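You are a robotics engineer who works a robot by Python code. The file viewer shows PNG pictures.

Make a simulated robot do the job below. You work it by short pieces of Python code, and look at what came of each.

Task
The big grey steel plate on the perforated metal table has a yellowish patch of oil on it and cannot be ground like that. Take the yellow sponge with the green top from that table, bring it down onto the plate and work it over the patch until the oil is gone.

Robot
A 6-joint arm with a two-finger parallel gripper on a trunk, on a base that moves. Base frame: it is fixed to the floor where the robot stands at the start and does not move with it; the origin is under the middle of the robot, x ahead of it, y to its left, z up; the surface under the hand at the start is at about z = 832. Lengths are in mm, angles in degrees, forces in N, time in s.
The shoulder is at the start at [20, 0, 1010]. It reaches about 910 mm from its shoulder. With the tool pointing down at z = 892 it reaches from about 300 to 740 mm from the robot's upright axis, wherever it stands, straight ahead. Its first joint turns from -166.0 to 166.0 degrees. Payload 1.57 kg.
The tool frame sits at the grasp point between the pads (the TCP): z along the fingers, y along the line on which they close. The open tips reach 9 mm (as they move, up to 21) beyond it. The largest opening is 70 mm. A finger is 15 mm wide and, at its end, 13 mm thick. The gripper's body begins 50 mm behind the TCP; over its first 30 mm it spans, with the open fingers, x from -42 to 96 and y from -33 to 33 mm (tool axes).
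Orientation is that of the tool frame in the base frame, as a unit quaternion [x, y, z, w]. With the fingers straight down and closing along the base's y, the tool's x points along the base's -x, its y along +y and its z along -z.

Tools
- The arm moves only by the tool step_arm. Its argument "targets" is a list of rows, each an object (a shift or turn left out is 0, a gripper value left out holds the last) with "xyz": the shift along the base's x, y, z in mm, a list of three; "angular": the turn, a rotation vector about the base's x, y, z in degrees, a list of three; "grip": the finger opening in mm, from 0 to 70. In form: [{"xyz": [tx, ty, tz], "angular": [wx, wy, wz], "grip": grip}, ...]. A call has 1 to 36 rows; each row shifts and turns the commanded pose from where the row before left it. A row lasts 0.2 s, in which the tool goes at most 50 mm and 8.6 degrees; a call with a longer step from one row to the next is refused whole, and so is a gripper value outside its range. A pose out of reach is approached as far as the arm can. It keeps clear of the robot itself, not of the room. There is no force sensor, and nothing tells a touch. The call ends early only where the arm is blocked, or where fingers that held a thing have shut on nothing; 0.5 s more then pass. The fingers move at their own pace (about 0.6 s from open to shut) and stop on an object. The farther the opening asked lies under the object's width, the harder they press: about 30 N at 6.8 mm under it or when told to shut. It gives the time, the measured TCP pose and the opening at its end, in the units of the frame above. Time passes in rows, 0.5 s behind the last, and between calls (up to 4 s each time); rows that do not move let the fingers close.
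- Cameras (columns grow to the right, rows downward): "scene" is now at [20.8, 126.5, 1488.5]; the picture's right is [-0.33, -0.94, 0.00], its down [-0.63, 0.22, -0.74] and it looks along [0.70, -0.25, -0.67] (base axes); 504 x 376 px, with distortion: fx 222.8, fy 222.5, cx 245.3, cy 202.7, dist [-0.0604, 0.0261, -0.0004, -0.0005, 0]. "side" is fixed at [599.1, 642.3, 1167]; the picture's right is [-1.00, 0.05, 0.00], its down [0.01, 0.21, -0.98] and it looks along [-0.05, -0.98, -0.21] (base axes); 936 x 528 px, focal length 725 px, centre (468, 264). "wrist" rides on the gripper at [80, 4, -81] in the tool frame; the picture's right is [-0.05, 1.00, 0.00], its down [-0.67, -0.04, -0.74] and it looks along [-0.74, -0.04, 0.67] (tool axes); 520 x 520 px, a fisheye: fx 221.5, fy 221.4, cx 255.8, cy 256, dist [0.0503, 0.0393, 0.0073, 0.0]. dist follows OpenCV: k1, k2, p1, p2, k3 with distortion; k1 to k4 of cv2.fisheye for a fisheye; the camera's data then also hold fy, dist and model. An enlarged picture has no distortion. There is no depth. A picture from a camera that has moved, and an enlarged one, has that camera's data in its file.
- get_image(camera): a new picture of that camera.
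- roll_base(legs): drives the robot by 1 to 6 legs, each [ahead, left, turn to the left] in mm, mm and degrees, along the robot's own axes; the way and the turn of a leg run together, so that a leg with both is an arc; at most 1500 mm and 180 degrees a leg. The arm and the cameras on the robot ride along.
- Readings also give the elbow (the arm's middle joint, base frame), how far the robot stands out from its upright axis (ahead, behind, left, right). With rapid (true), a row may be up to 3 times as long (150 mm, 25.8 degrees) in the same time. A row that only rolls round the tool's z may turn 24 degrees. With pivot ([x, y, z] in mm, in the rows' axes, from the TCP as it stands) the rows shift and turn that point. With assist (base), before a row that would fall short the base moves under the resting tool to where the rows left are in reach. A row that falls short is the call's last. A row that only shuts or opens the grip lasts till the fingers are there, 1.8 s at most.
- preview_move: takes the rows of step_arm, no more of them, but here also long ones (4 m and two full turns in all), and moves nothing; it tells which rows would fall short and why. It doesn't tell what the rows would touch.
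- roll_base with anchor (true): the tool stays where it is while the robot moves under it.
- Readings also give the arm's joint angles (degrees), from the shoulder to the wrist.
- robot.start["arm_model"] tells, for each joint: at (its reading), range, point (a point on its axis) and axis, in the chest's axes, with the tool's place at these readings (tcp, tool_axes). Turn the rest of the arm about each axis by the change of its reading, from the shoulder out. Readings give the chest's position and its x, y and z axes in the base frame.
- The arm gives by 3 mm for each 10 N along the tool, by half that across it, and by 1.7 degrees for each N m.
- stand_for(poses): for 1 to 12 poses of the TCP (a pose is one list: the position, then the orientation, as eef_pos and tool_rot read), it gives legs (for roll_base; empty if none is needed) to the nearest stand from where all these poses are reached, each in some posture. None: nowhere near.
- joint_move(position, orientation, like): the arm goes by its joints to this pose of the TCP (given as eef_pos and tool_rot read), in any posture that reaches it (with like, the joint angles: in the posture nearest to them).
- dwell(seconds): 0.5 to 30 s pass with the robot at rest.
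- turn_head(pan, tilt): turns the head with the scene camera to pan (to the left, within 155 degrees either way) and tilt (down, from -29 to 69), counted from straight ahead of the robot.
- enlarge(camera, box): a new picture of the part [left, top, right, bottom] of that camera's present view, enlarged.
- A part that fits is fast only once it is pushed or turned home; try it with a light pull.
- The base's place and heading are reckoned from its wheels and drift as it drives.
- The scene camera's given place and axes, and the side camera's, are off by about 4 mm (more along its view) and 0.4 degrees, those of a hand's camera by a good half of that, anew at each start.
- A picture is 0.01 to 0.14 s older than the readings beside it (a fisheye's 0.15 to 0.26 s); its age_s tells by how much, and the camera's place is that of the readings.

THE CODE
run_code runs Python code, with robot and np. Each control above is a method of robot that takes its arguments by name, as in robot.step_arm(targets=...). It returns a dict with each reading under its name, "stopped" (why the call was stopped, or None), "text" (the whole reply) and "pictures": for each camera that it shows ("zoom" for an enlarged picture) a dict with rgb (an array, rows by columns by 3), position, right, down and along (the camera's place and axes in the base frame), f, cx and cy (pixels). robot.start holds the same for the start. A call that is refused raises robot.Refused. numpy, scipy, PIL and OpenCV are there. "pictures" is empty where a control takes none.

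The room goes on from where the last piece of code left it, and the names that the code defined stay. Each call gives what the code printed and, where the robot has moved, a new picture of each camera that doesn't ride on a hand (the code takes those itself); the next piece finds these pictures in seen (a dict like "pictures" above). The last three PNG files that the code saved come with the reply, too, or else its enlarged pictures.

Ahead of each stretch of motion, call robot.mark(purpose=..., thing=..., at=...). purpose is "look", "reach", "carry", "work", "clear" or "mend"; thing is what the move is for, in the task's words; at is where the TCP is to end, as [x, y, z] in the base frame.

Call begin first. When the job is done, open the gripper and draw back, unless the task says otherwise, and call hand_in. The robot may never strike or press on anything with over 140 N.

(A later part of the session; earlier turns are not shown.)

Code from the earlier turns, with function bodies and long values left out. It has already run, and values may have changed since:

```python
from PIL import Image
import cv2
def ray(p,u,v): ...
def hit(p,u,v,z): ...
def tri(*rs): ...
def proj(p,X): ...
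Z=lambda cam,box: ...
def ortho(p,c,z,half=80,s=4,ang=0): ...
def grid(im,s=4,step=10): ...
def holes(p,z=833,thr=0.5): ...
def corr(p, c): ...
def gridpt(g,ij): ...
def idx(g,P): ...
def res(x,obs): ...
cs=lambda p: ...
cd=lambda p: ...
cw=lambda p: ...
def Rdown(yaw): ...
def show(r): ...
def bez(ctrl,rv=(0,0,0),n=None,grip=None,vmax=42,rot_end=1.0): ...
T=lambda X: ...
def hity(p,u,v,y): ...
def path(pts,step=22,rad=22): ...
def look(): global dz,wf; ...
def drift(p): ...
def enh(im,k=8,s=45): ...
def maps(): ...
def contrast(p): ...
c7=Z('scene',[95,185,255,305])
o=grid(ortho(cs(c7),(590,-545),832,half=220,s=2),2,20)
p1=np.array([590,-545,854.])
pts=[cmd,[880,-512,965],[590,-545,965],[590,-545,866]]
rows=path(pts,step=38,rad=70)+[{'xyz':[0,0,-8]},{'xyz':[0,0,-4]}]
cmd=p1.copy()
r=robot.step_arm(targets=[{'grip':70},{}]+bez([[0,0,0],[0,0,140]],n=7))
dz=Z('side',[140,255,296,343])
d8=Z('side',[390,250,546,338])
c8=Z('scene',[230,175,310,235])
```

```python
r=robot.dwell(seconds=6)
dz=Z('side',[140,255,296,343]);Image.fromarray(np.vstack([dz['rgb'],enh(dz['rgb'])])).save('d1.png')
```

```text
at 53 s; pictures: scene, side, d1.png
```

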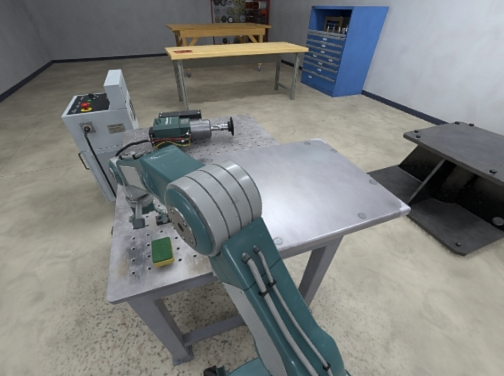

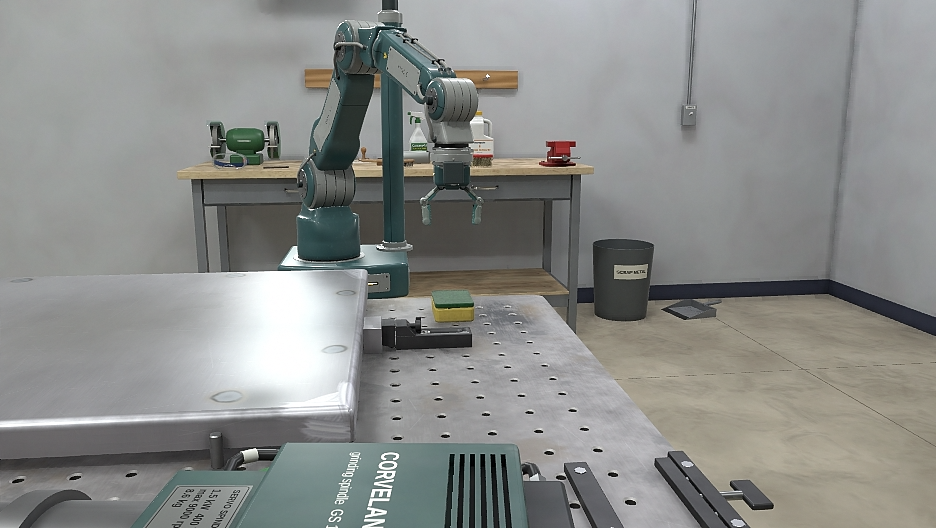

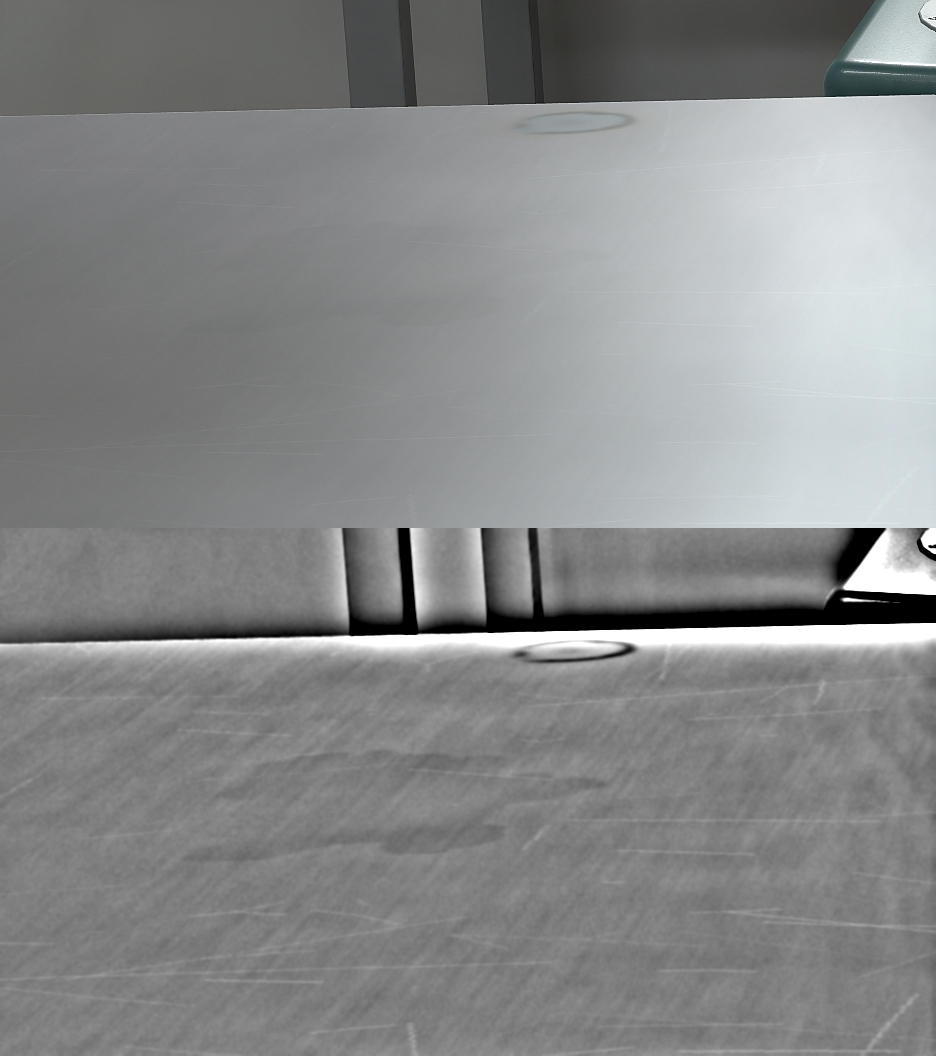

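Request:
hand_in()

```text
Handed in.
```

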